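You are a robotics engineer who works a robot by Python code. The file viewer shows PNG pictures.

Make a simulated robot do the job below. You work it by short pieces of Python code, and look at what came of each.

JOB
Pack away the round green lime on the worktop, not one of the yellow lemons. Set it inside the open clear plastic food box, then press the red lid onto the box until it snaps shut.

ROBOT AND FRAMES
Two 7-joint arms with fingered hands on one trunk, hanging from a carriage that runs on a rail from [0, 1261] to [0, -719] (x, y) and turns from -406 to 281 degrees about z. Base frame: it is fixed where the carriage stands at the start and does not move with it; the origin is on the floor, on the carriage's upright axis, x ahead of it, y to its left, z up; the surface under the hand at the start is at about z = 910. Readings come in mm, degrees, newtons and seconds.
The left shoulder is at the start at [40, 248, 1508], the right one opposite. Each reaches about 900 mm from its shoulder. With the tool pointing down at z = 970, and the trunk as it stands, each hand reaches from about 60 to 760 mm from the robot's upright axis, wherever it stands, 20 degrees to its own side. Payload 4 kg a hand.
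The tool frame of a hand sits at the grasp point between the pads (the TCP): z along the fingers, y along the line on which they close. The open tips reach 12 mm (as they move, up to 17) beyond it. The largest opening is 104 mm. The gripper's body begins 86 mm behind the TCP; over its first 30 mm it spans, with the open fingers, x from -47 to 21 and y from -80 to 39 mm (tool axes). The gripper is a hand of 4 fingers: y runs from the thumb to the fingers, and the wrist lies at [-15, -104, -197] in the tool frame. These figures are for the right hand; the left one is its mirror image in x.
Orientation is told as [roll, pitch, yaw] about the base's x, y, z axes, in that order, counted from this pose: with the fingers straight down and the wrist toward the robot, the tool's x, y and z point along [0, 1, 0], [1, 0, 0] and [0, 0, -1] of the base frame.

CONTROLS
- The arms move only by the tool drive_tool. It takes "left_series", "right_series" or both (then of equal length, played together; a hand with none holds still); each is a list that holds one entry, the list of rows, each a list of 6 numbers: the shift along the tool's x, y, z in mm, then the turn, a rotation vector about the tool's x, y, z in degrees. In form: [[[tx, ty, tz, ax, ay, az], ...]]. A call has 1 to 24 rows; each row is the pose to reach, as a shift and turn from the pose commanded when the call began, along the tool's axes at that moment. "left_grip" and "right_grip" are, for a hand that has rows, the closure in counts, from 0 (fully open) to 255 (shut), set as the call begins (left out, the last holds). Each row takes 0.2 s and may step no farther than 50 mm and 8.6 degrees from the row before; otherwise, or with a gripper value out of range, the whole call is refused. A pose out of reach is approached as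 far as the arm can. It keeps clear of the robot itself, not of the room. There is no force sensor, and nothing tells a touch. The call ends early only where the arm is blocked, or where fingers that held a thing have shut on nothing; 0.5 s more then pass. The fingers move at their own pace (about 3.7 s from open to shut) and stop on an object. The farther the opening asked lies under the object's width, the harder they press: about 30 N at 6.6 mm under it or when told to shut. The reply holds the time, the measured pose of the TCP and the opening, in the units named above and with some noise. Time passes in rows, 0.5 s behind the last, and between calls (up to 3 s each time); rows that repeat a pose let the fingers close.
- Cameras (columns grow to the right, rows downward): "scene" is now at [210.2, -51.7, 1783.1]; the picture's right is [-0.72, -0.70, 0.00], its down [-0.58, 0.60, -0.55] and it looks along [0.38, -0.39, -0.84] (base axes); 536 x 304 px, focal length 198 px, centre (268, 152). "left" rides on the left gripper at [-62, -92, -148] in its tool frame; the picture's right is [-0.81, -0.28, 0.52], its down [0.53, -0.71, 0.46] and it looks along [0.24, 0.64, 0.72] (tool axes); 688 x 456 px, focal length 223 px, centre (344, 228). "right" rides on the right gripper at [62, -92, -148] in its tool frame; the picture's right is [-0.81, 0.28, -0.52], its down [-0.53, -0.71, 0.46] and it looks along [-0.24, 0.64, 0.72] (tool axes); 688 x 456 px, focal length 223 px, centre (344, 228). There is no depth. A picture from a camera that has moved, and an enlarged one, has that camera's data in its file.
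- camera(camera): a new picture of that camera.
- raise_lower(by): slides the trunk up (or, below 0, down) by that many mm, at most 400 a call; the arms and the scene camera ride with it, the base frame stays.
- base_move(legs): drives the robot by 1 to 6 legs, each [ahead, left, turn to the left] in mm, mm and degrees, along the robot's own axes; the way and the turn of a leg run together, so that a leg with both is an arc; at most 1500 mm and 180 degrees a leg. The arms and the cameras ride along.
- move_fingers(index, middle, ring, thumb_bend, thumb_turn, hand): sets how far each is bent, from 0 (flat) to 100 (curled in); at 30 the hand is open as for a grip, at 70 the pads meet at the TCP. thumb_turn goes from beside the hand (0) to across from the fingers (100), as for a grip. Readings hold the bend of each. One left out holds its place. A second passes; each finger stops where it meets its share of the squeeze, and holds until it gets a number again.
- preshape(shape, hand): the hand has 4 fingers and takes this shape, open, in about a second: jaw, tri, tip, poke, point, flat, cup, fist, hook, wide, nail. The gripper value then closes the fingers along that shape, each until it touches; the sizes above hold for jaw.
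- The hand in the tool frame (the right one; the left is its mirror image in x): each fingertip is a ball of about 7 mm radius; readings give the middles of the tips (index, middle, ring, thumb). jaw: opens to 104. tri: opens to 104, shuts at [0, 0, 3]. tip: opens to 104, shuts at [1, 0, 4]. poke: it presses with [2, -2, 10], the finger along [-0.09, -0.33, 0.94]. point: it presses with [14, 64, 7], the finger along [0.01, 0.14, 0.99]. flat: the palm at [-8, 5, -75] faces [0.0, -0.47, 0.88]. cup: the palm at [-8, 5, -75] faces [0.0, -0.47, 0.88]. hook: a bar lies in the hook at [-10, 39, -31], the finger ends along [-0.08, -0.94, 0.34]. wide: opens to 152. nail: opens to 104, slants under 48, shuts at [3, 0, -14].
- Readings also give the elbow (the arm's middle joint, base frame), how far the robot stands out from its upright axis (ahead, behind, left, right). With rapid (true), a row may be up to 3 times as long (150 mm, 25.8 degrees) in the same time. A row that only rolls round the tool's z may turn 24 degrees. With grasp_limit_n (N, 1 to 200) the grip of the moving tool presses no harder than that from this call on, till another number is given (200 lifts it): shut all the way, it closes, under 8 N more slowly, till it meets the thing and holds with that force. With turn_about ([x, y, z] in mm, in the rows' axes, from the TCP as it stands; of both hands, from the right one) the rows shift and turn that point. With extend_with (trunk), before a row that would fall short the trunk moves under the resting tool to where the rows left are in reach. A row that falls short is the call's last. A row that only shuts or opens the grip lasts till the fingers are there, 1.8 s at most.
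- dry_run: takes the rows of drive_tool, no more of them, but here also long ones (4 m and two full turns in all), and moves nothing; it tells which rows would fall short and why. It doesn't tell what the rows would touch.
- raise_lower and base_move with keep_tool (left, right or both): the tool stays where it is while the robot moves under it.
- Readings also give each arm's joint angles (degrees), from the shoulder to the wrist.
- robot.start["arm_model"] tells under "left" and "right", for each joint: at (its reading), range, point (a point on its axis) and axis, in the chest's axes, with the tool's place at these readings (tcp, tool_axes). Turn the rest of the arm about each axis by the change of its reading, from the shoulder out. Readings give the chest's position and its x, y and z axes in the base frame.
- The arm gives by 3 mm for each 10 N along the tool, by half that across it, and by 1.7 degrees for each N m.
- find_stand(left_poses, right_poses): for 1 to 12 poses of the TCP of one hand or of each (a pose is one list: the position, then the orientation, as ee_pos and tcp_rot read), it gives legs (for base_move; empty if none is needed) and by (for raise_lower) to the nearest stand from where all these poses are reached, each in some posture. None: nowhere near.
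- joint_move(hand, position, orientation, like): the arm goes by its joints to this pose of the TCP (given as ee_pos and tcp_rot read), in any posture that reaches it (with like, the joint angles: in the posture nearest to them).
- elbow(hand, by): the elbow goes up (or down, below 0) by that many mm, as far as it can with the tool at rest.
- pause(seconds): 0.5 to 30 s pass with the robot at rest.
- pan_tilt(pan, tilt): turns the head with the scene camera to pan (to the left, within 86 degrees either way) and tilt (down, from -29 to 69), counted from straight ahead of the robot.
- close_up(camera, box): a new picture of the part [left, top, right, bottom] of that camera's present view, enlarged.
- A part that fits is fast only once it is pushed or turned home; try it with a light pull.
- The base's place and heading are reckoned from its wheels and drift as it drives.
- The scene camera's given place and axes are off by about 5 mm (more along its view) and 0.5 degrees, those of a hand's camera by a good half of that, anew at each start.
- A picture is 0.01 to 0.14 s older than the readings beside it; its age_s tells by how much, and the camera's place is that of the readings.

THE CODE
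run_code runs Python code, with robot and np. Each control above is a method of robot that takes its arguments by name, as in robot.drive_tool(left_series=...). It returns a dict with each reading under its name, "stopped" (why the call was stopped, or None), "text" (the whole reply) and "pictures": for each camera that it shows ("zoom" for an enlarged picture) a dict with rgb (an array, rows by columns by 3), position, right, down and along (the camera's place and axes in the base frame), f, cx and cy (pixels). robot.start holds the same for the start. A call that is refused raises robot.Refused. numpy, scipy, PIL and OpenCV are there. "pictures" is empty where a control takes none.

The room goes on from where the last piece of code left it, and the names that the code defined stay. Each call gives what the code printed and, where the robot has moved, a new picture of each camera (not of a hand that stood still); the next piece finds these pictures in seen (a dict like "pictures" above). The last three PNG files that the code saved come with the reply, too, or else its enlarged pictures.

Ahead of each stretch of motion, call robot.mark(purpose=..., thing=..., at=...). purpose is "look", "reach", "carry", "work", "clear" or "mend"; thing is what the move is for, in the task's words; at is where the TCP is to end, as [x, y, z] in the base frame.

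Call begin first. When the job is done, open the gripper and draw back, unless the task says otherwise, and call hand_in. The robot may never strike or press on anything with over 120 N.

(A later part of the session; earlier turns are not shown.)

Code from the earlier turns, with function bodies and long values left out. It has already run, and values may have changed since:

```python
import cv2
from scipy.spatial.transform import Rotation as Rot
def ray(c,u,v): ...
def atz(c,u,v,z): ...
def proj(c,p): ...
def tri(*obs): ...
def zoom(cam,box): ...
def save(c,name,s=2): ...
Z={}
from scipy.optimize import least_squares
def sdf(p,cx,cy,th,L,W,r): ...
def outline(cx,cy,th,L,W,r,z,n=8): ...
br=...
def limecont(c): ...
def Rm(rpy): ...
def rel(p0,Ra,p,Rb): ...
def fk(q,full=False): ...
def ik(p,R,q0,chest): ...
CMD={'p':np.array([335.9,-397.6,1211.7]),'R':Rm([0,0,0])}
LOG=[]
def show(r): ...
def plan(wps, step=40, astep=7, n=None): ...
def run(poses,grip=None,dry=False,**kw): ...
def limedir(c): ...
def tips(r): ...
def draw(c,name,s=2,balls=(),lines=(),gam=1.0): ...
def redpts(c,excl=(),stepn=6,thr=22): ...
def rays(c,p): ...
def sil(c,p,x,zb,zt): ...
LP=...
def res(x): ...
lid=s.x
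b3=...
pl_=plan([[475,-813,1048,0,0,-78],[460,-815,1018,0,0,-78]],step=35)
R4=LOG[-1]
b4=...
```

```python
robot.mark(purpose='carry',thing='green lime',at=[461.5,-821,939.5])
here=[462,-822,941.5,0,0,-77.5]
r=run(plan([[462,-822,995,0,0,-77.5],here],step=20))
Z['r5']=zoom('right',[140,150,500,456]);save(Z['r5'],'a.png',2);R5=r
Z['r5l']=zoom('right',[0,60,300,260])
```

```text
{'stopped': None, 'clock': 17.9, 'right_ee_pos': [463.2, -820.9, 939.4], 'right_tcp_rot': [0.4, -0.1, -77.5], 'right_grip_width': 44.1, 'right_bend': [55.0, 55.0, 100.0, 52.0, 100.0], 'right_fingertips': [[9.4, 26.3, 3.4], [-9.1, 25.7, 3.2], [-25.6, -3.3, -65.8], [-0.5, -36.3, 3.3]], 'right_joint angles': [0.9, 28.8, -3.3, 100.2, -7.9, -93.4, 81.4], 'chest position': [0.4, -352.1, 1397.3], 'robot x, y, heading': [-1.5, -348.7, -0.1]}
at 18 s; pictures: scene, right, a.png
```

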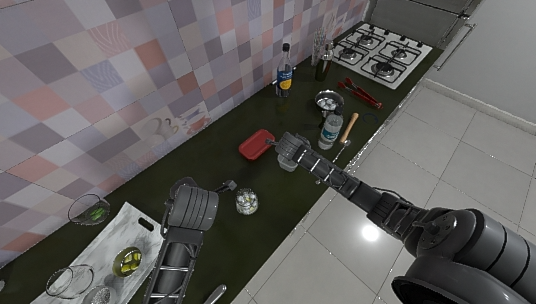

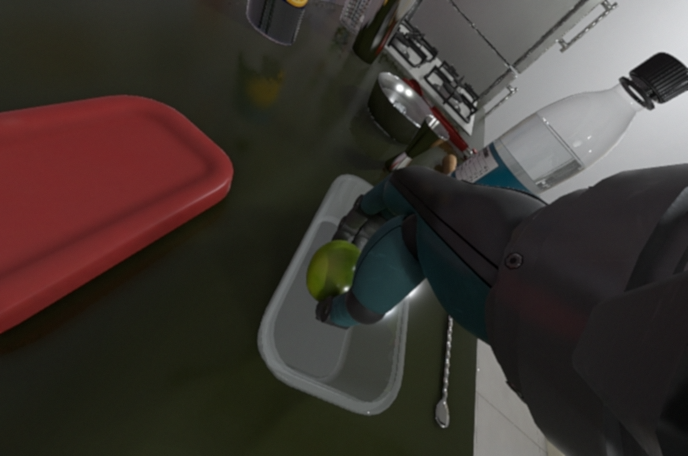

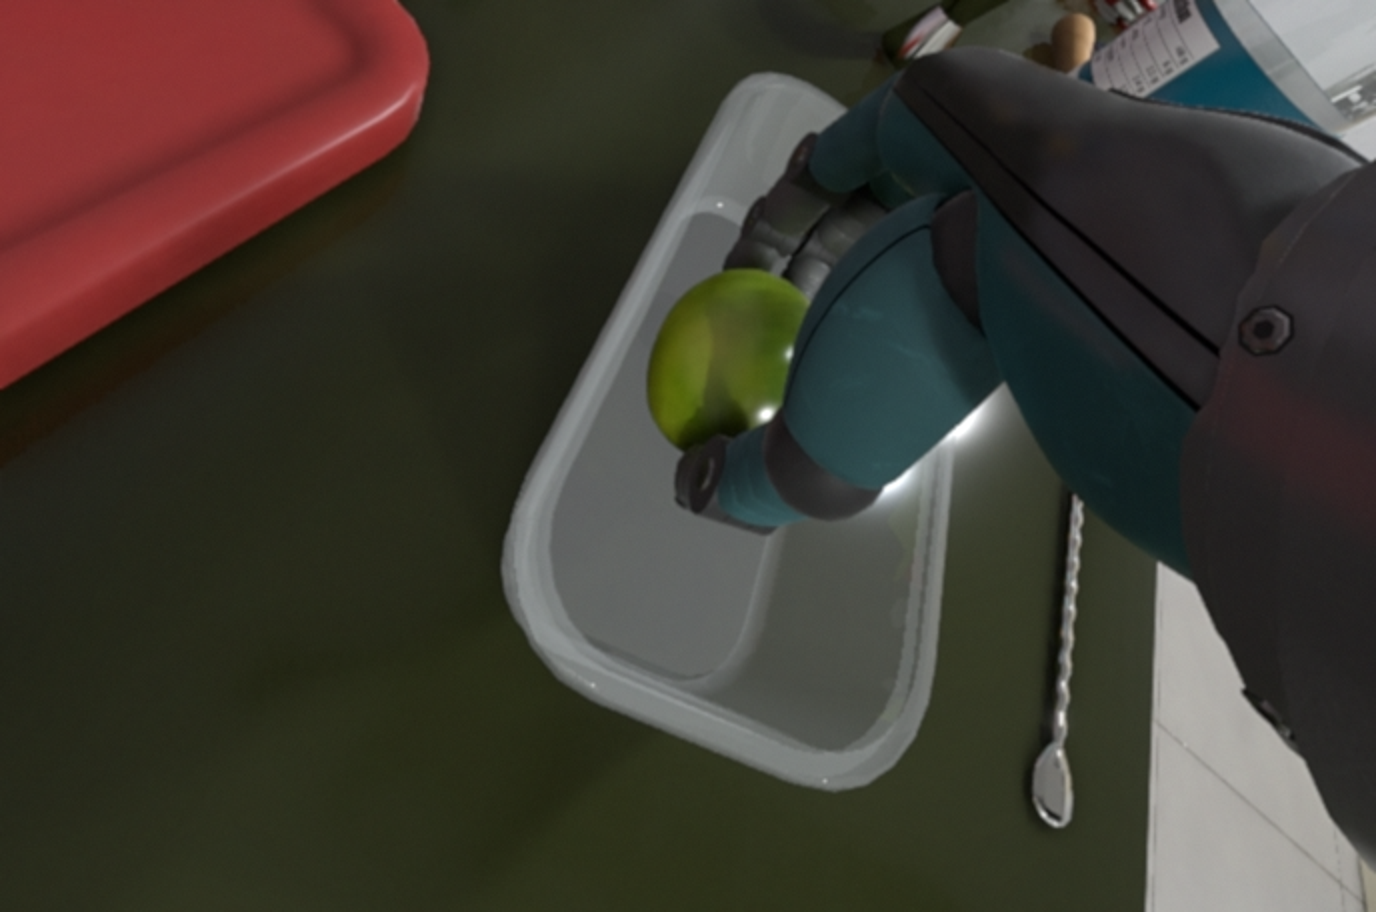

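```python
LP['r5l']=redpts(Z['r5l'],thr=25)
ks=('r3','r4l','r5l')
s=least_squares(lambda x:np.concatenate([sil(Z[k],LP[k],x[:6],x[6],x[7]) for k in ks]),lid,loss='soft_l1');print('lid',s.x.round(1),s.fun.std());lid=s.x
b5=np.array([(845,105),(805,81),(770,71),(738,82),(715,118),(650,243),(580,375),(528,475),(506,535),(503,585),(525,640),(565,686),(660,728),(780,778),(835,792),(880,778),(915,735),(934,670),(943,570),(951,460)])/2
s=least_squares(lambda x:np.r_[sil(Z['r4'],b4,x[:6],x[6]-3,x[6]),sil(Z['r5'],b5,x[:6],x[6]-3,x[6])],[459,-820,12,165,89,25,966]);print('box',s.x.round(1),s.fun.std());box=s.x
robot.mark(purpose='clear',thing='green lime',at=[462,-822,1010])
r=run([here],grip=85)
robot.mark(purpose='reach',thing='red lid',at=[621,-749,925])
pl_=plan([[462,-822,985,0,0,-77.5],[463,-822,1035,0,0,-75],[610,-752,1035,0,0,-8],[621,-749,990,0,0,0]],step=35)
print(pl_.round(0))
if r['right_grip_width']>60:
    r=run(pl_)
    r=robot.preshape(shape='wide',hand='right');show(r)
```

```text
lid [ 620.9 -751.8    0.5  169.3   98.1   30.1  920.   933.6] 0.6515064043488379
box [ 460.4 -820.7   12.6  165.    91.9   25.1  965.8] 0.8319463855904272
{'stopped': None, 'clock': 18.9, 'right_ee_pos': [461.9, -820.5, 938.2], 'right_tcp_rot': [0.2, -0.1, -77.5], 'right_grip_width': 69.8, 'right_bend': [43.0, 43.0, 95.0, 43.0, 99.0], 'right_fingertips': [[8.5, 42.0, 3.4], [-8.2, 41.6, 4.2], [-25.4, -7.2, -56.4], [0.2, -42.7, 2.2]], 'right_joint angles': [0.8, 28.8, -3.3, 100.1, -7.9, -93.3, 81.5], 'chest position': [-1.0, -351.2, 1397.2], 'robot x, y, heading': [-1.5, -348.7, -0.1]}
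[[ 462. -822.  956.    0.    0.  -77.]
 [ 462. -822.  975.    0.    0.  -77.]
 [ 462. -822.  998.    0.    0.  -77.]
 [ 467. -820. 1021.    0.    0.  -74.]
 [ 479. -814. 1028.    0.    0.  -68.]
 [ 492. -808. 1032.    0.    0.  -62.]
 [ 506. -801. 1034.    0.    0.  -55.]
 [ 521. -794. 1035.    0.    0.  -49.]
 [ 536. -787. 1035.    0.    0.  -42.]
 [ 551. -780. 1035.    0.    0.  -35.]
 [ 565. -774. 1033.    0.    0.  -29.]
 [ 578. -768. 1030.    0.    0.  -22.]
 [ 590. -762. 1026.    0.    0.  -16.]
 [ 601. -757. 1020.    0.    0.  -11.]
 [ 610. -753. 1012.    0.    0.   -7.]
 [ 617. -751. 1002.    0.    0.   -3.]
 [ 621. -749.  990.    0.    0.    0.]]
{'stopped': None, 'clock': 23.2, 'right_ee_pos': [621.5, -747.6, 985.7], 'right_tcp_rot': [-0.1, -0.2, -0.4], 'right_grip_width': 69.7, 'right_bend': [43.0, 43.0, 95.0, 43.0, 99.0], 'right_fingertips': [[8.5, 42.0, 3.4], [-8.2, 41.6, 4.2], [-25.4, -7.2, -56.4], [0.2, -42.7, 2.2]], 'right_joint angles': [22.4, 37.8, -16.3, 82.7, 35.0, -59.7, 9.7], 'chest position': [-1.1, -352.0, 1397.6], 'robot x, y, heading': [-1.5, -348.7, -0.1]}
{'stopped': None, 'clock': 24.1, 'right_ee_pos': [621.2, -747.1, 985.8], 'right_tcp_rot': [-0.1, -0.2, -0.4], 'right_grip_width': 150.3, 'right_bend': [15.0, 18.0, 19.0, 0.0, 100.0], 'right_fingertips': [[6.4, 81.8, -13.3], [-11.4, 80.0, -10.8], [-30.5, 74.4, -12.4], [-1.3, -82.1, -14.5]], 'right_joint angles': [22.4, 37.8, -16.3, 82.9, 34.9, -59.8, 9.8], 'chest position': [-1.1, -351.9, 1397.6], 'robot x, y, heading': [-1.5, -348.7, -0.1]}
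at 24 s; pictures: scene, right
```

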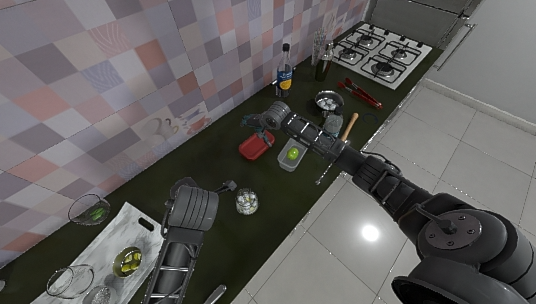

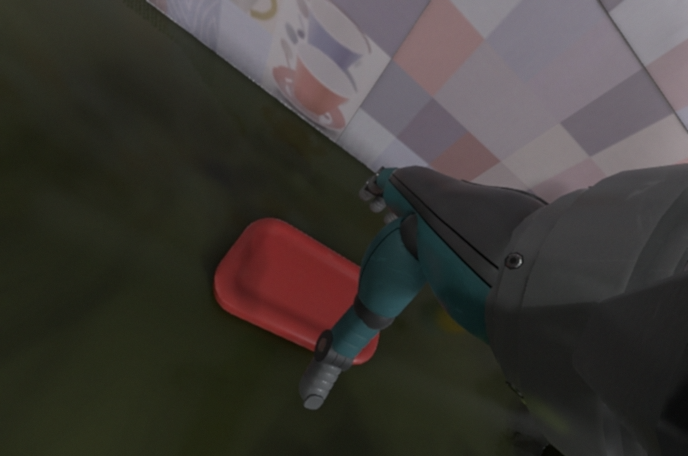

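```python
R6=LOG[-1]
Z['r6']=zoom('right',[170,205,425,375]);Z['s6']=zoom('scene',[229,124,319,175]);Z['l6']=zoom('left',[498,40,688,181])
LP['r6']=redpts(Z['r6'],[(370,270,560,456),(470,140,620,380)],thr=22)
for zt in (928,930,932,934):
    s=least_squares(lambda x:sil(Z['r6'],LP['r6'],x[:6],zt-13,zt),lid[:6],loss='soft_l1',f_scale=0.3);print(zt,s.x.round(1),s.fun.std().round(2))
draw(Z['r6'],'a.png',2,lines=[outline(*lid[:6],lid[7]),outline(*lid[:6],lid[6])],gam=0.7)
draw(Z['s6'],'b.png',3,balls=[(t,7) for t in tips(R6)])
draw(Z['l6'],'c.png',1,balls=[(t,7) for t in tips(R6)])
```

```text
928 [ 624.6 -753.9    0.3  181.2  101.4   31.6] 0.1
930 [ 623.7 -752.4    0.3  177.7  100.4   31.3] 0.1
932 [ 622.8 -752.8    0.3  178.3   99.4   31. ] 0.1
934 [ 621.9 -756.8    0.3  185.8   98.4   30.7] 0.1
at 24 s; pictures: a.png, b.png, c.png
```

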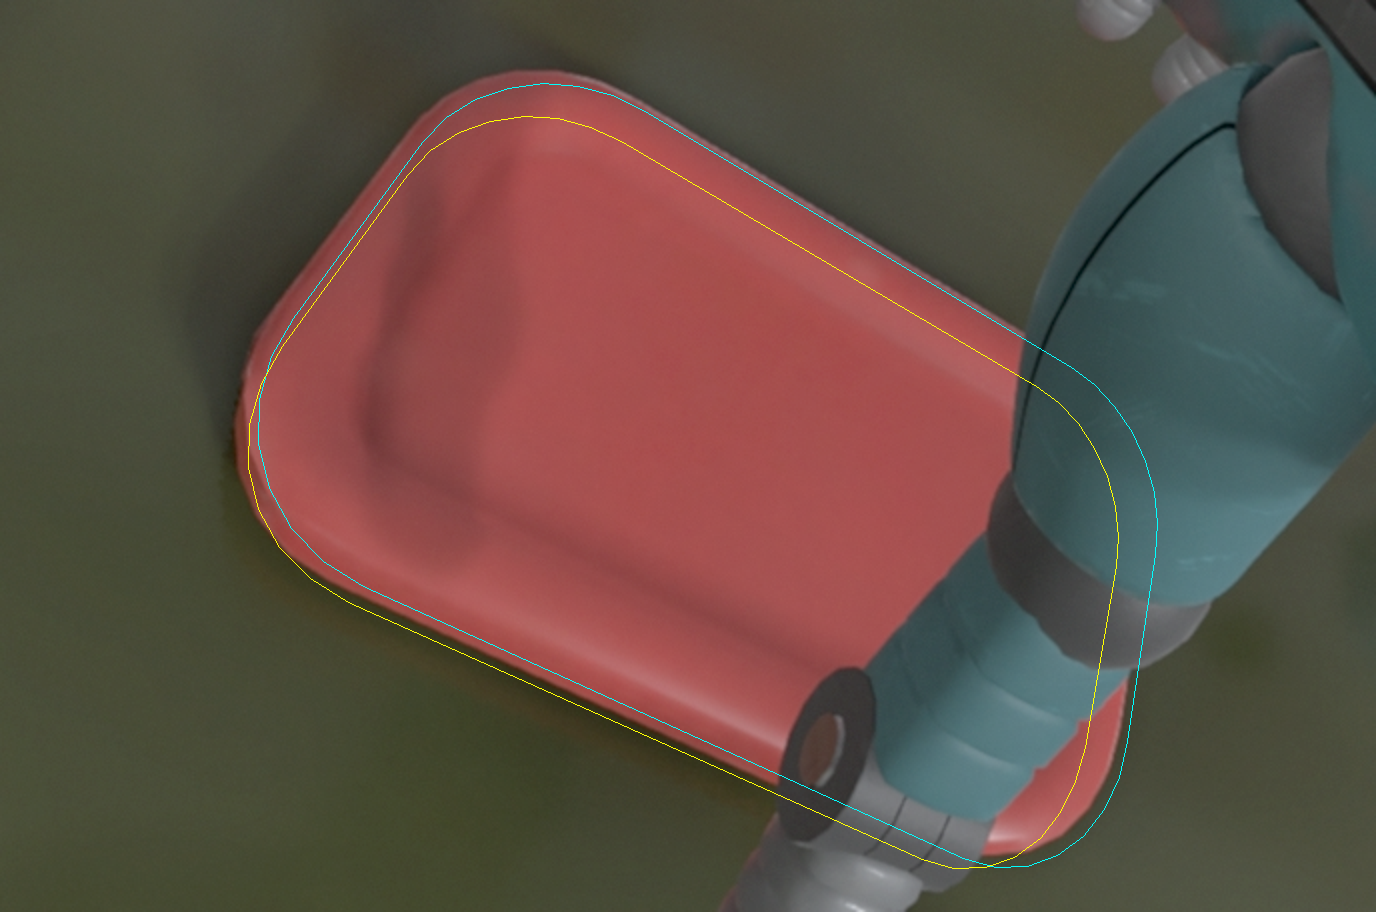

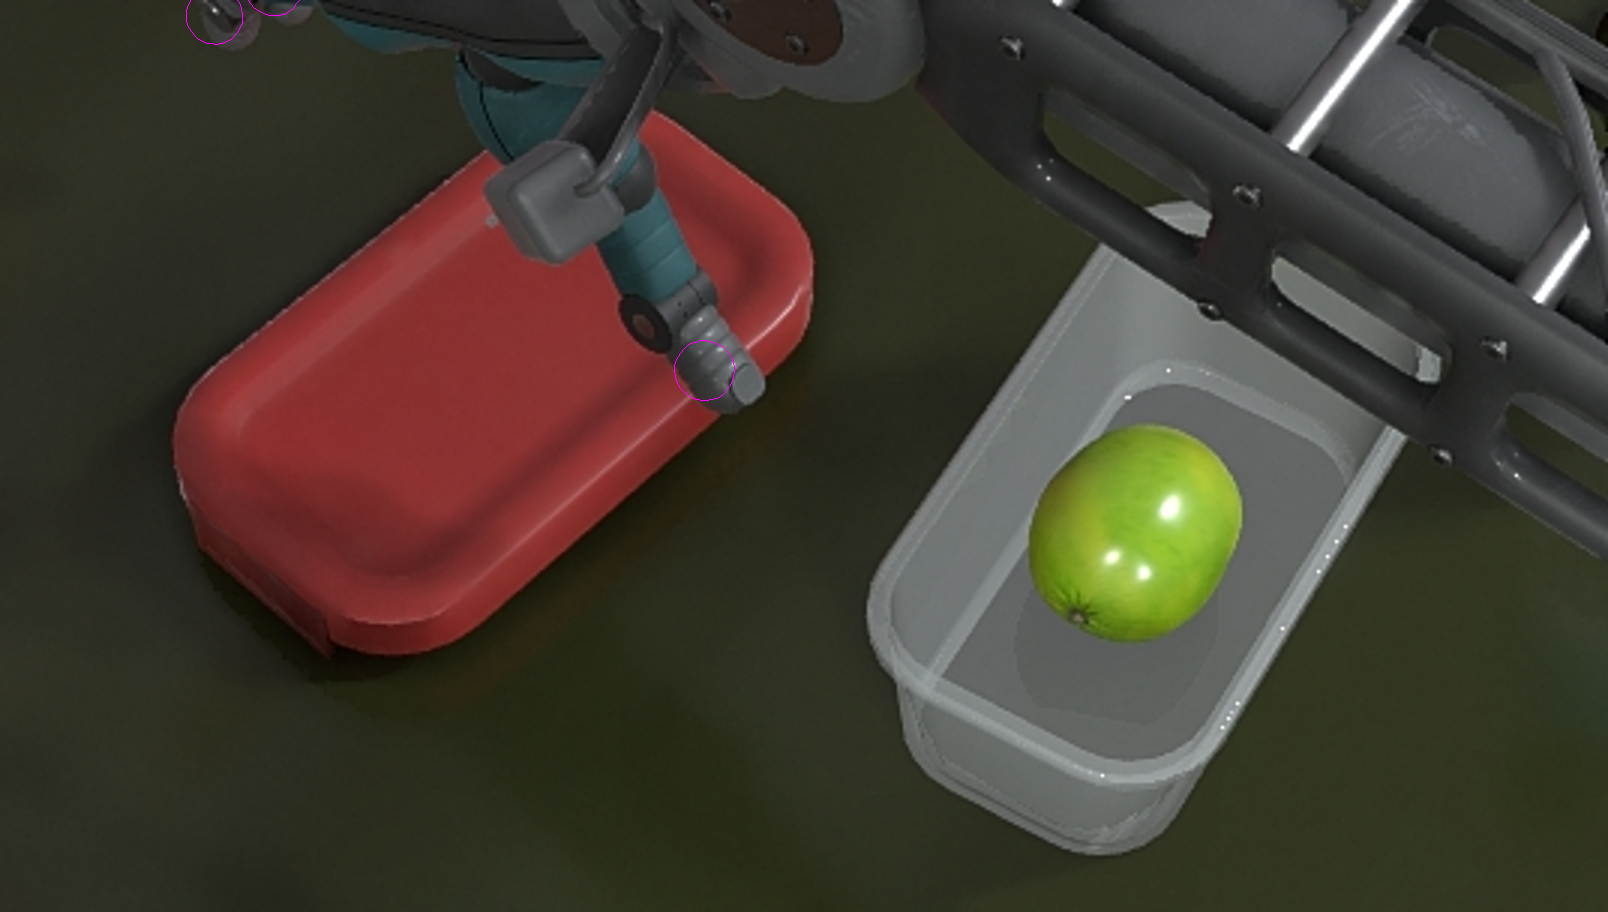

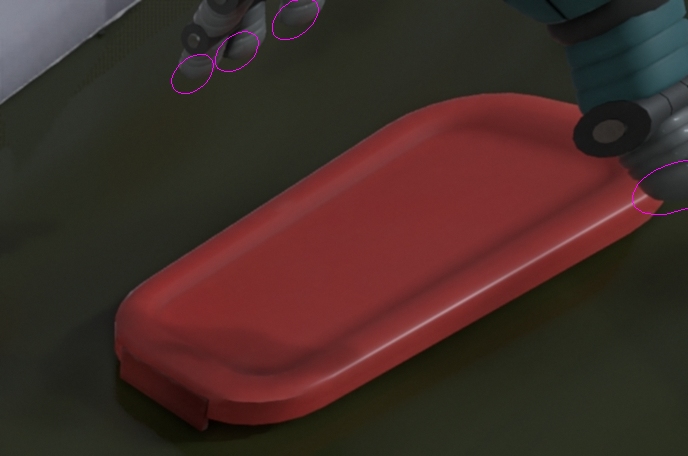

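```python
LP['r6']=np.vstack([LP['r6'],np.array([(1128,690),(1122,735),(1107,780),(1075,828),(1025,852),(995,855)])/2])
b6=np.vstack([b3,np.array([(1105,243),(1160,206),(1190,200),(1400,450),(1360,520)])/3])
def adj(c,*ds):
    c=dict(c)
    for d in ds:
        M=np.array([c['right'],c['down'],c['along']]).T
        c['position']=c['position']+M@d[:3];M=M@Rot.from_rotvec(d[3:6],degrees=True).as_matrix()
        c['right'],c['down'],c['along']=M.T
    return c
OBS=[('r3','r',0,'lid',LP['r3']),('r4l','r',1,'lid',LP['r4l']),('r5l','r',2,'lid',LP['r5l']),('r6','r',3,'lid',LP['r6']),('l3','l',None,'lid',LP['l3']),('s3','s',None,'lid',LP['s3']),
     ('r4','r',1,'box',b4),('r5','r',2,'box',b5),('s3','s',None,'box',b6)]
def unpack(x): return x[:8],x[8:16],{'r':x[16:22],'l':x[22:28],'s':x[28:34]},x[34:].reshape(-1,6)
def resBA(x):
    l,b,cam,vw=unpack(x);out=[]
    for k,cn,vi,w,p in OBS:
        c=adj(Z[k],cam[cn]) if vi is None else adj(Z[k],cam[cn],vw[vi])
        m=l if w=='lid' else b
        out.append(sil(c,p,m[:6],m[6],m[7])/0.3*min(1,np.sqrt(20/len(p))))
    out+= [cam['r']/np.r_[[2]*3,[.25]*3],cam['l']/np.r_[[2]*3,[.25]*3],cam['s']/np.r_[4,4,7,[.45]*3],(vw/np.r_[[.5]*3,[.1]*3]).ravel(),[(b[7]-b[6]-3)/1.5]]
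    return np.concatenate(out)
x0=np.r_[lid,box[:6],963,966,np.zeros(18+24)]
s=least_squares(resBA,x0,x_scale='jac');l,b,cam,vw=unpack(s.x);XB=s.x
sd=np.sqrt(np.diag(np.linalg.inv(s.jac.T@s.jac)))
print('lid',l.round(1),sd[:8].round(1));print('box',b.round(1),sd[8:16].round(1));print({k:v.round(2) for k,v in cam.items()});print(vw.round(2),s.cost)
cl=adj(Z['l3'],cam['l']);cs_=adj(Z['s3'],cam['s'])
print('flap low corner',tri((cl,296/2,855/2),(cs_,334/3,656/3)),'top',tri((cl,302/2,785/2),(cs_,325/3,612/3)))
for u,v in ((296,855),(302,785)):
    o,d=ray(cl,u/2,v/2);yy=l[1]+l[3]/2+2;print(o+d*(yy-o[1])/d[1])
```

```text
lid [ 619.2 -749.7    0.1  168.7   97.1   30.1  920.6  935.6] [0.7 0.8 0.2 0.7 0.4 0.3 1.9 1.9]
box [ 459.6 -816.7   12.4  161.7   89.9   25.   965.9  968.9] [0.7 0.9 0.2 0.7 0.4 0.3 1.8 1.8]
{'r': array([ 1.31,  2.03, -0.86, -0.07, -0.22,  0.25]), 'l': array([ 0.12,  1.27, -0.01, -0.06, -0.19,  0.1 ]), 's': array([-0.84, -3.79,  4.37, -0.01, -0.21,  0.15])}
[[-0.03  0.06 -0.17 -0.02 -0.02 -0.01]
 [-0.91  0.1  -0.37  0.07 -0.   -0.03]
 [ 0.9  -0.08  0.35 -0.06 -0.03  0.08]
 [ 0.12  0.05  0.13  0.    0.02 -0.  ]] 62.8021180423887
flap low corner (array([ 594.02461135, -665.57509128,  911.83483209]), [array([-0.2, -0.3]), array([0.2, 0.2])]) top (array([ 594.852567  , -665.45276688,  932.61599094]), [array([0.7, 0.3]), array([-0.2, -0.2])])
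[ 591.7148188  -663.37636348  915.77763764]
[ 593.09890446 -663.37636348  936.1271719 ]
at 24 s; pictures: none, as the robot has not moved
```

```python
def rebase(*rs):
    CMD['p']=np.mean([r['right_ee_pos'] for r in rs],0);CMD['R']=Rm(np.mean([r['right_tcp_rot'] for r in rs],0))
rebase(LOG[-1],LOG[-2])
robot.mark(purpose='reach',thing='red lid',at=[619.5,-745,929])
here=[619.5,-745.3,929.3,0,0,0.1]
r=run(plan([here],step=17),grip=55)
if r['stopped'] is None:
    r=run([here],grip=255,grasp_limit_n=20)
R7=r
Z['r7']=zoom('right',[130,170,470,396]);Z['s7']=zoom('scene',[219,118,309,169]);Z['l7']=zoom('left',[498,40,688,181])
draw(Z['r7'],'a.png',2,gam=0.7);draw(Z['s7'],'b.png',2);draw(Z['l7'],'c.png',2,gam=0.7)
```

```text
{'stopped': None, 'clock': 25.6, 'right_ee_pos': [619.2, -747.2, 930.5], 'right_tcp_rot': [0.0, -0.3, 0.1], 'right_grip_width': 120.4, 'right_bend': [28.0, 26.0, 25.0, 4.0, 98.0], 'right_fingertips': [[6.4, 65.1, -0.3], [-11.5, 66.3, -0.1], [-27.1, 67.1, -4.9], [0.5, -64.8, -2.4]], 'right_joint angles': [21.0, 35.0, -17.8, 76.0, 33.8, -52.4, 7.3], 'chest position': [-1.1, -352.0, 1397.6], 'robot x, y, heading': [-1.5, -348.7, -0.1]}
{'stopped': None, 'clock': 27.5, 'right_ee_pos': [619.7, -747.0, 931.0], 'right_tcp_rot': [0.0, -0.3, 0.1], 'right_grip_width': 92.2, 'right_bend': [35.0, 36.0, 36.0, 34.0, 97.0], 'right_fingertips': [[5.7, 51.5, 3.7], [-10.5, 52.4, 3.9], [-26.9, 51.8, -0.2], [0.0, -57.3, 1.5]], 'right_joint angles': [21.1, 35.0, -17.8, 76.1, 33.9, -52.5, 7.3], 'chest position': [-1.0, -352.0, 1397.7], 'robot x, y, heading': [-1.5, -348.7, -0.1]}
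at 28 s; pictures: scene, right, a.png, b.png, c.png
```

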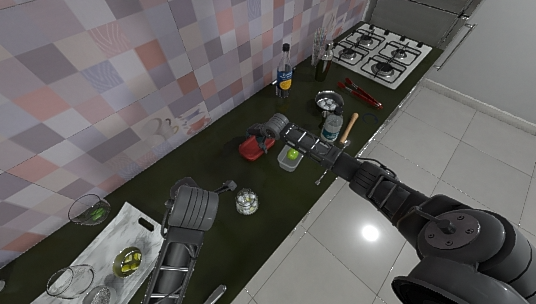

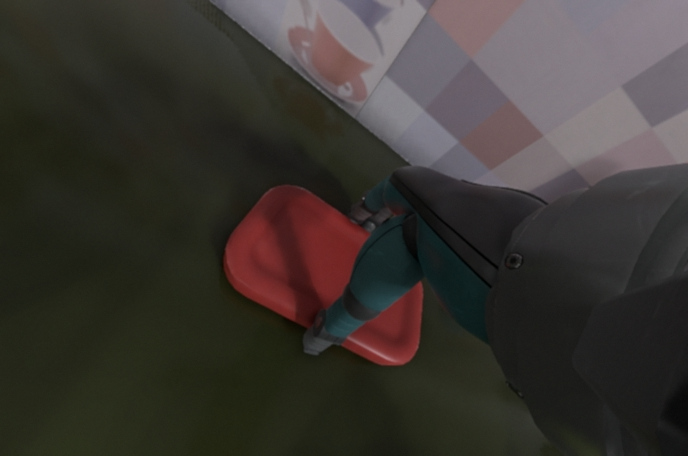

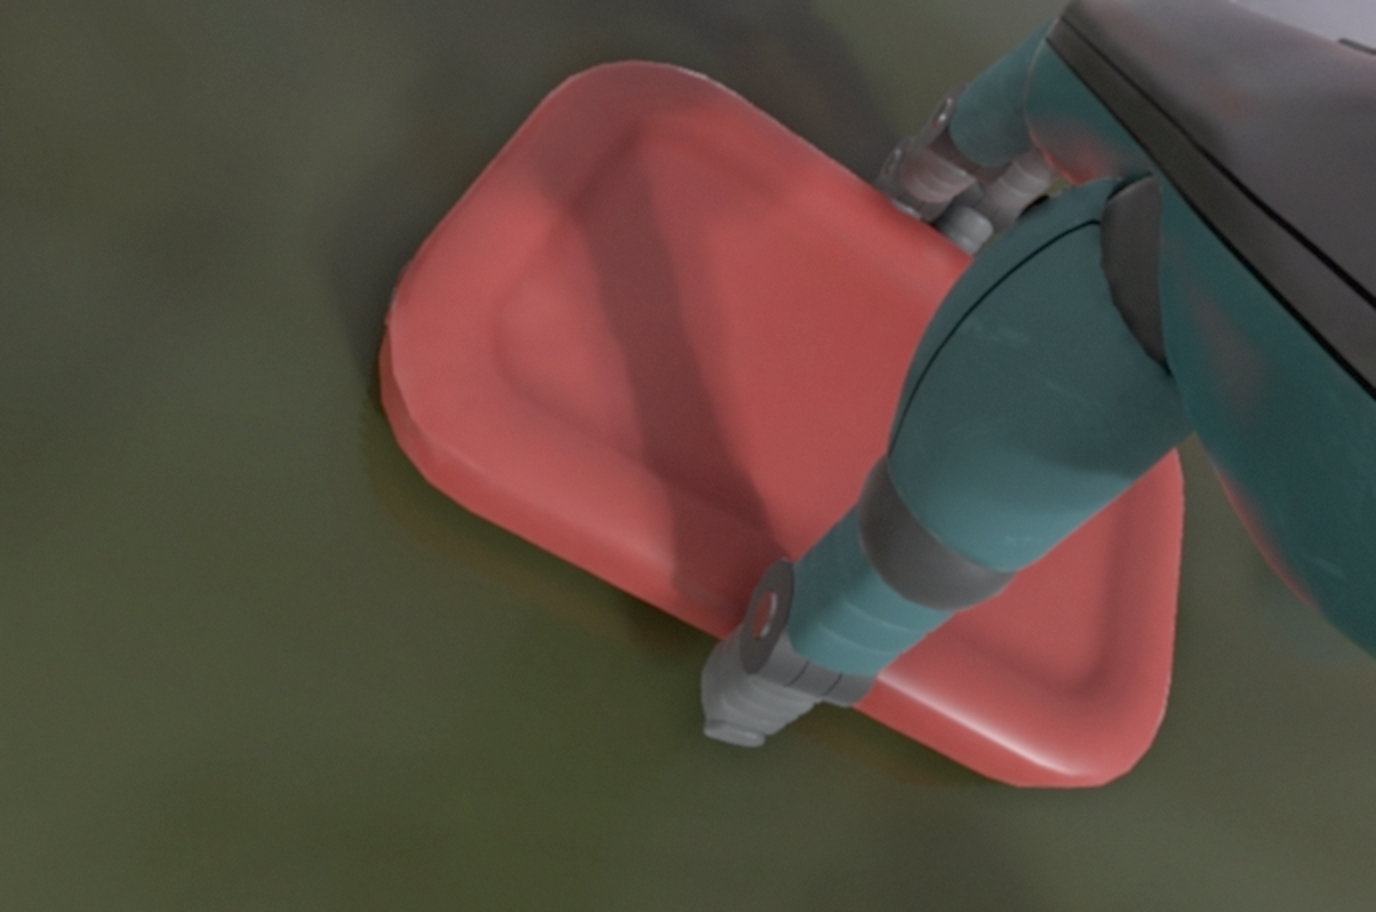

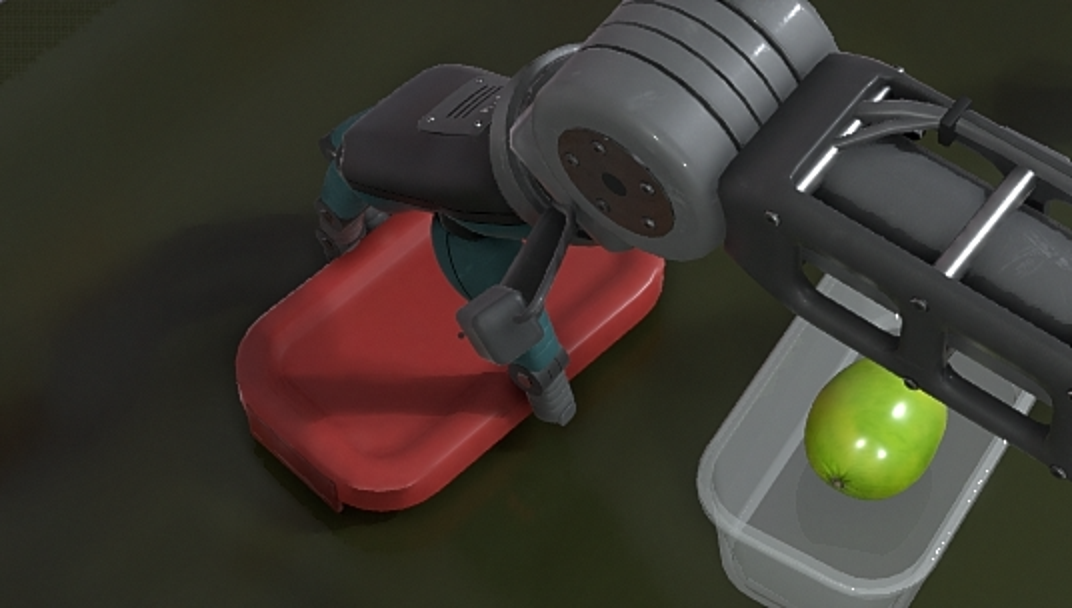

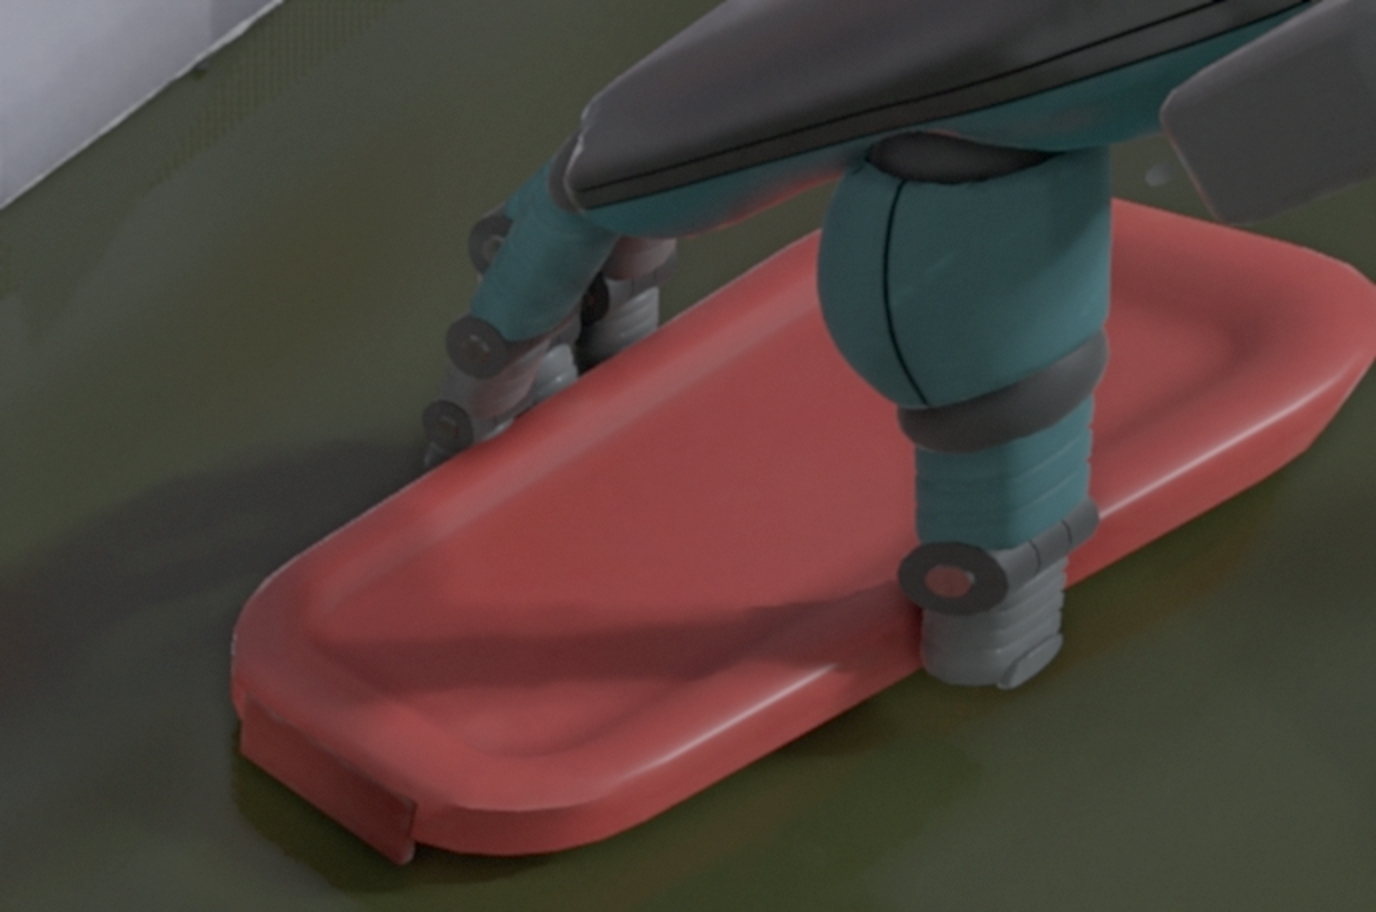

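```python
def hullpts(c,excl=(),thr=22,tol=1.5,stepn=6):
    p=redpts(c,(),1,thr);h=cv2.convexHull(p.astype(np.float32))
    d=np.array([cv2.pointPolygonTest(h,(float(u),float(v)),True) for u,v in p]);p=p[d<tol][::stepn]
    ok=np.ones(len(p),bool)
    for l_,t,r_,b_ in excl: ok&=~((p[:,0]>l_)&(p[:,0]<r_)&(p[:,1]>t)&(p[:,1]<b_))
    return p[ok]
LP['r7']=hullpts(Z['r7']);LP['l7']=hullpts(Z['l7'],[(110,340,212,440)],thr=30);LP['s7']=hullpts(Z['s7'],[(118,205,176,260)],thr=35)
for k,cn in (('r7','r'),('l7','l'),('s7','s')):
    c=adj(Z[k],cam[cn])
    s=least_squares(lambda x:sil(c,LP[k],np.r_[x[:3],l[3:6]],l[6],l[7]),l[:3],loss='cauchy',f_scale=0.3);print(k,len(LP[k]),s.x.round(1),np.median(abs(s.fun)).round(2))
    if k=='r7': l7=s.x
off=Rm(R7['right_tcp_rot']).T@(np.r_[l7[:2],l[6]]-R7['right_ee_pos']);print('lid bottom centre in tool',off.round(1))
yaw=b[2]-(l7[2]-R7['right_tcp_rot'][2])
tgt=np.r_[b[:2],b[7]+22]-Rm([0,-0.3,yaw])@off;print(tgt,yaw)
rebase(LOG[-1],LOG[-2])
robot.mark(purpose='carry',thing='red lid',at=[float(tgt[0]),float(tgt[1]),float(tgt[2]-28)])
p=CMD['p']
pl_=plan([[p[0],p[1],975,0,-0.3,0.1],[p[0]-4,p[1]-2,1022,0,-0.3,0.5],[tgt[0]+12,tgt[1]+5,1022,0,-0.3,yaw],[*tgt,0,-0.3,yaw]],step=28)
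print(pl_.round(0))
assert abs(off[0])<10 and abs(off[1])<8 and abs(yaw-12.4)<5
r=run(pl_);R8=r
Z['r8']=zoom('right',[130,170,470,396]);Z['s8']=zoom('scene',[247,124,337,175])
draw(Z['r8'],'a.png',2,gam=0.7);draw(Z['s8'],'b.png',3)
```

```text
r7 144 [ 618.6 -749.3   -0.8] 0.17
l7 141 [ 617.8 -749.5   -0.6] 0.27
s7 51 [ 617.8 -749.3   -0.6] 0.25
lid bottom centre in tool [-2.3 -1.1 10.4]
[ 460.13700909 -814.19175848 1001.22604651] 13.294647892782677
[[ 619. -747.  943.    0.   -0.    0.]
 [ 619. -747.  960.    0.   -0.    0.]
 [ 619. -748.  981.    0.   -0.    0.]
 [ 616. -749. 1004.    0.   -0.    0.]
 [ 596. -757. 1017.    0.   -0.    2.]
 [ 572. -767. 1021.    0.   -0.    4.]
 [ 547. -778. 1022.    0.   -0.    7.]
 [ 524. -788. 1022.    0.   -0.    9.]
 [ 502. -797. 1020.    0.   -0.   11.]
 [ 483. -805. 1016.    0.   -0.   12.]
 [ 468. -811. 1009.    0.   -0.   13.]
 [ 460. -814. 1001.    0.   -0.   13.]]
{'stopped': None, 'clock': 30.3, 'right_ee_pos': [460.0, -813.9, 1003.3], 'right_tcp_rot': [0.0, 0.1, 13.7], 'right_grip_width': 96.6, 'right_bend': [36.0, 36.0, 37.0, 33.0, 98.0], 'right_fingertips': [[6.3, 51.1, 3.8], [-11.2, 50.7, 4.2], [-27.7, 51.4, 0.6], [-1.1, -58.2, 1.8]], 'right_joint angles': [-18.3, 55.7, 10.8, 106.0, 60.9, -52.8, -8.2], 'chest position': [-1.1, -352.0, 1397.6], 'robot x, y, heading': [-1.5, -348.7, -0.1]}
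at 30 s; pictures: scene, right, a.png, b.png
```

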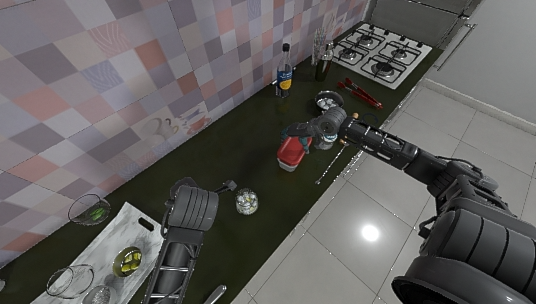

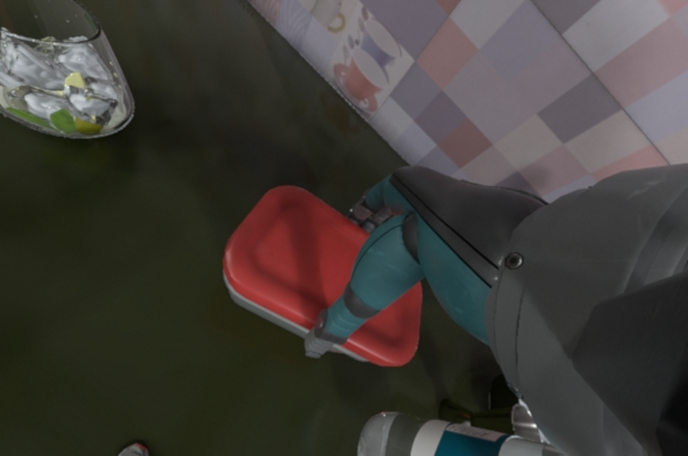

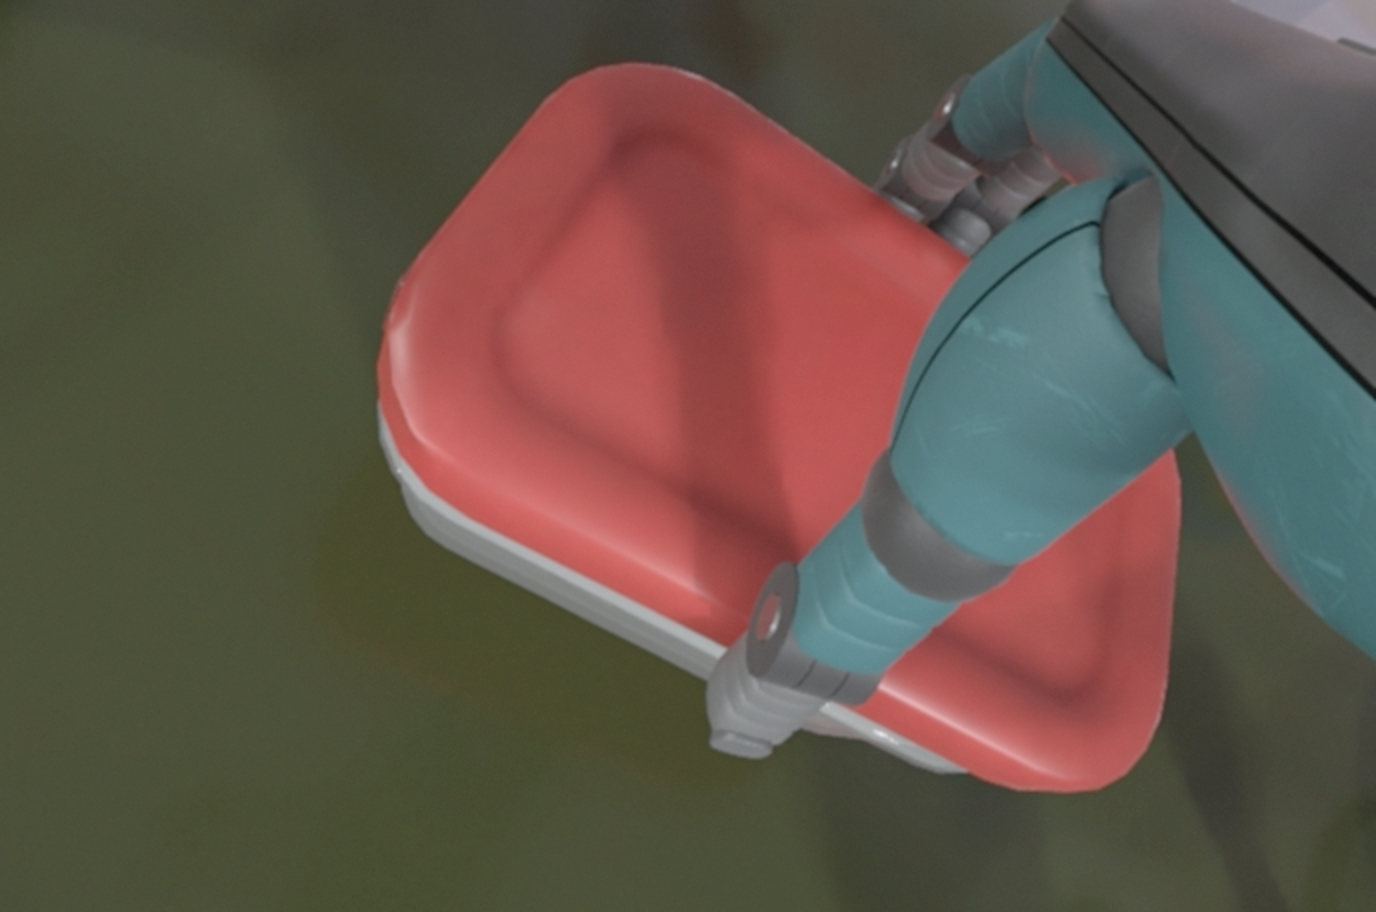

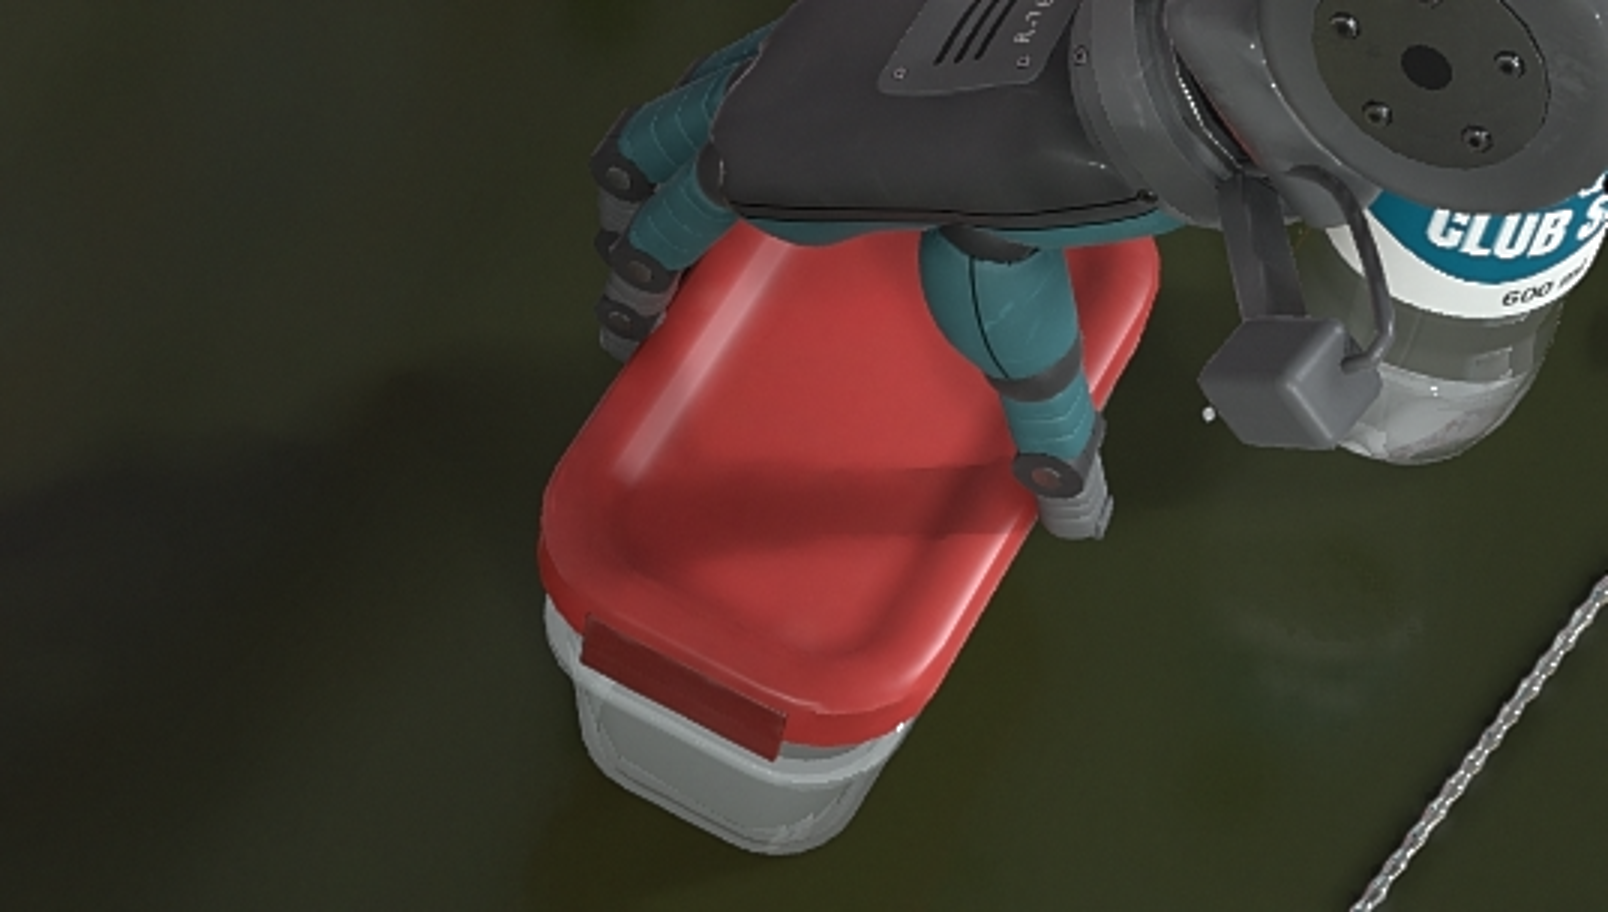

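```python
def sil6(c,p,x,dims=None):
    # x: bottom centre xyz, roll,pitch,yaw
    R=Rot.from_euler('xyz',x[3:6],degrees=True).as_matrix()
    c2=dict(c);c2['position']=R.T@(c['position']-x[:3])
    for k in ('right','down','along'): c2[k]=R.T@c[k]
    return sil(c2,p,np.r_[0,0,0,l[3:6]],0,l[7]-l[6])
def lidlines(x):
    R=Rot.from_euler('xyz',x[3:6],degrees=True).as_matrix()
    return [outline(0,0,0,*l[3:6],z)@R.T+x[:3] for z in (0,l[7]-l[6])]
LP['r8']=hullpts(Z['r8']);LP['s8']=hullpts(Z['s8'],[(188,205,266,260),(235,0,400,84)],thr=40,tol=4)
cr,cs8=adj(Z['r8'],cam['r']),adj(Z['s8'],cam['s'])
x0=np.r_[np.array(R8['right_ee_pos'])+Rm(R8['right_tcp_rot'])@off,0,0.4,12.8];print('from hand',x0.round(1))
s=least_squares(lambda x:sil6(cr,LP['r8'],x),x0,loss='cauchy',f_scale=0.3);print('r',s.x.round(1),np.median(abs(s.fun)))
s=least_squares(lambda x:sil6(adj(Z['r7'],cam['r']),LP['r7'],x),np.r_[l7[:2],l[6],0,0,0],loss='cauchy',f_scale=0.3);print('r on table',s.x.round(1),np.median(abs(s.fun)))
s=least_squares(lambda x:sil6(cs8,LP['s8'],np.r_[x[:2],x0[2],0,0,x[2]]),x0[[0,1,5]],loss='cauchy',f_scale=0.3);print('s',s.x.round(1),np.median(abs(s.fun)))
s=least_squares(lambda x:np.r_[sil6(cr,LP['r8'],x),sil6(cs8,LP['s8'],x)],x0,loss='cauchy',f_scale=0.3);print('both',s.x.round(1),np.median(abs(s.fun)));x8=s.x
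b8s=np.array([(546,600),(546,628),(556,660),(580,684),(640,717),(720,762),(770,782),(815,786),(860,775),(895,750)])/3
s=least_squares(lambda x:sil(cs8,b8s,np.r_[x,b[2:6]],b[6],b[7]),b[:2]);print('box in scene',s.x.round(1),s.fun.round(1))
draw(cr,'a.png',2,lines=[outline(*b[:6],b[7]),outline(*b[:6],b[6])]+lidlines(x8),gam=0.7)
draw(cs8,'b.png',3,lines=[outline(*b[:6],b[7]),outline(*b[:6],b[6])]+lidlines(x8))
```

```text
from hand [ 459.4 -816.4  993.     0.     0.4   12.8]
r [ 457.8 -818.7  993.     0.7   -1.6   13.2] 0.08408710285149823
r on table [ 618.8 -749.4  921.3    0.    -1.8   -0.8] 0.08569600086696738
s [ 459.2 -816.6   13.4] 0.1153974353491165
both [ 457.9 -818.7  992.8    0.5   -1.7   13.1] 0.14132004077289295
box in scene [ 460.3 -817. ] [-0.4 -0.3  0.4  0.1  0.   0.8 -0.1 -0.6 -0.4  0.3]
at 30 s; pictures: a.png, b.png
```

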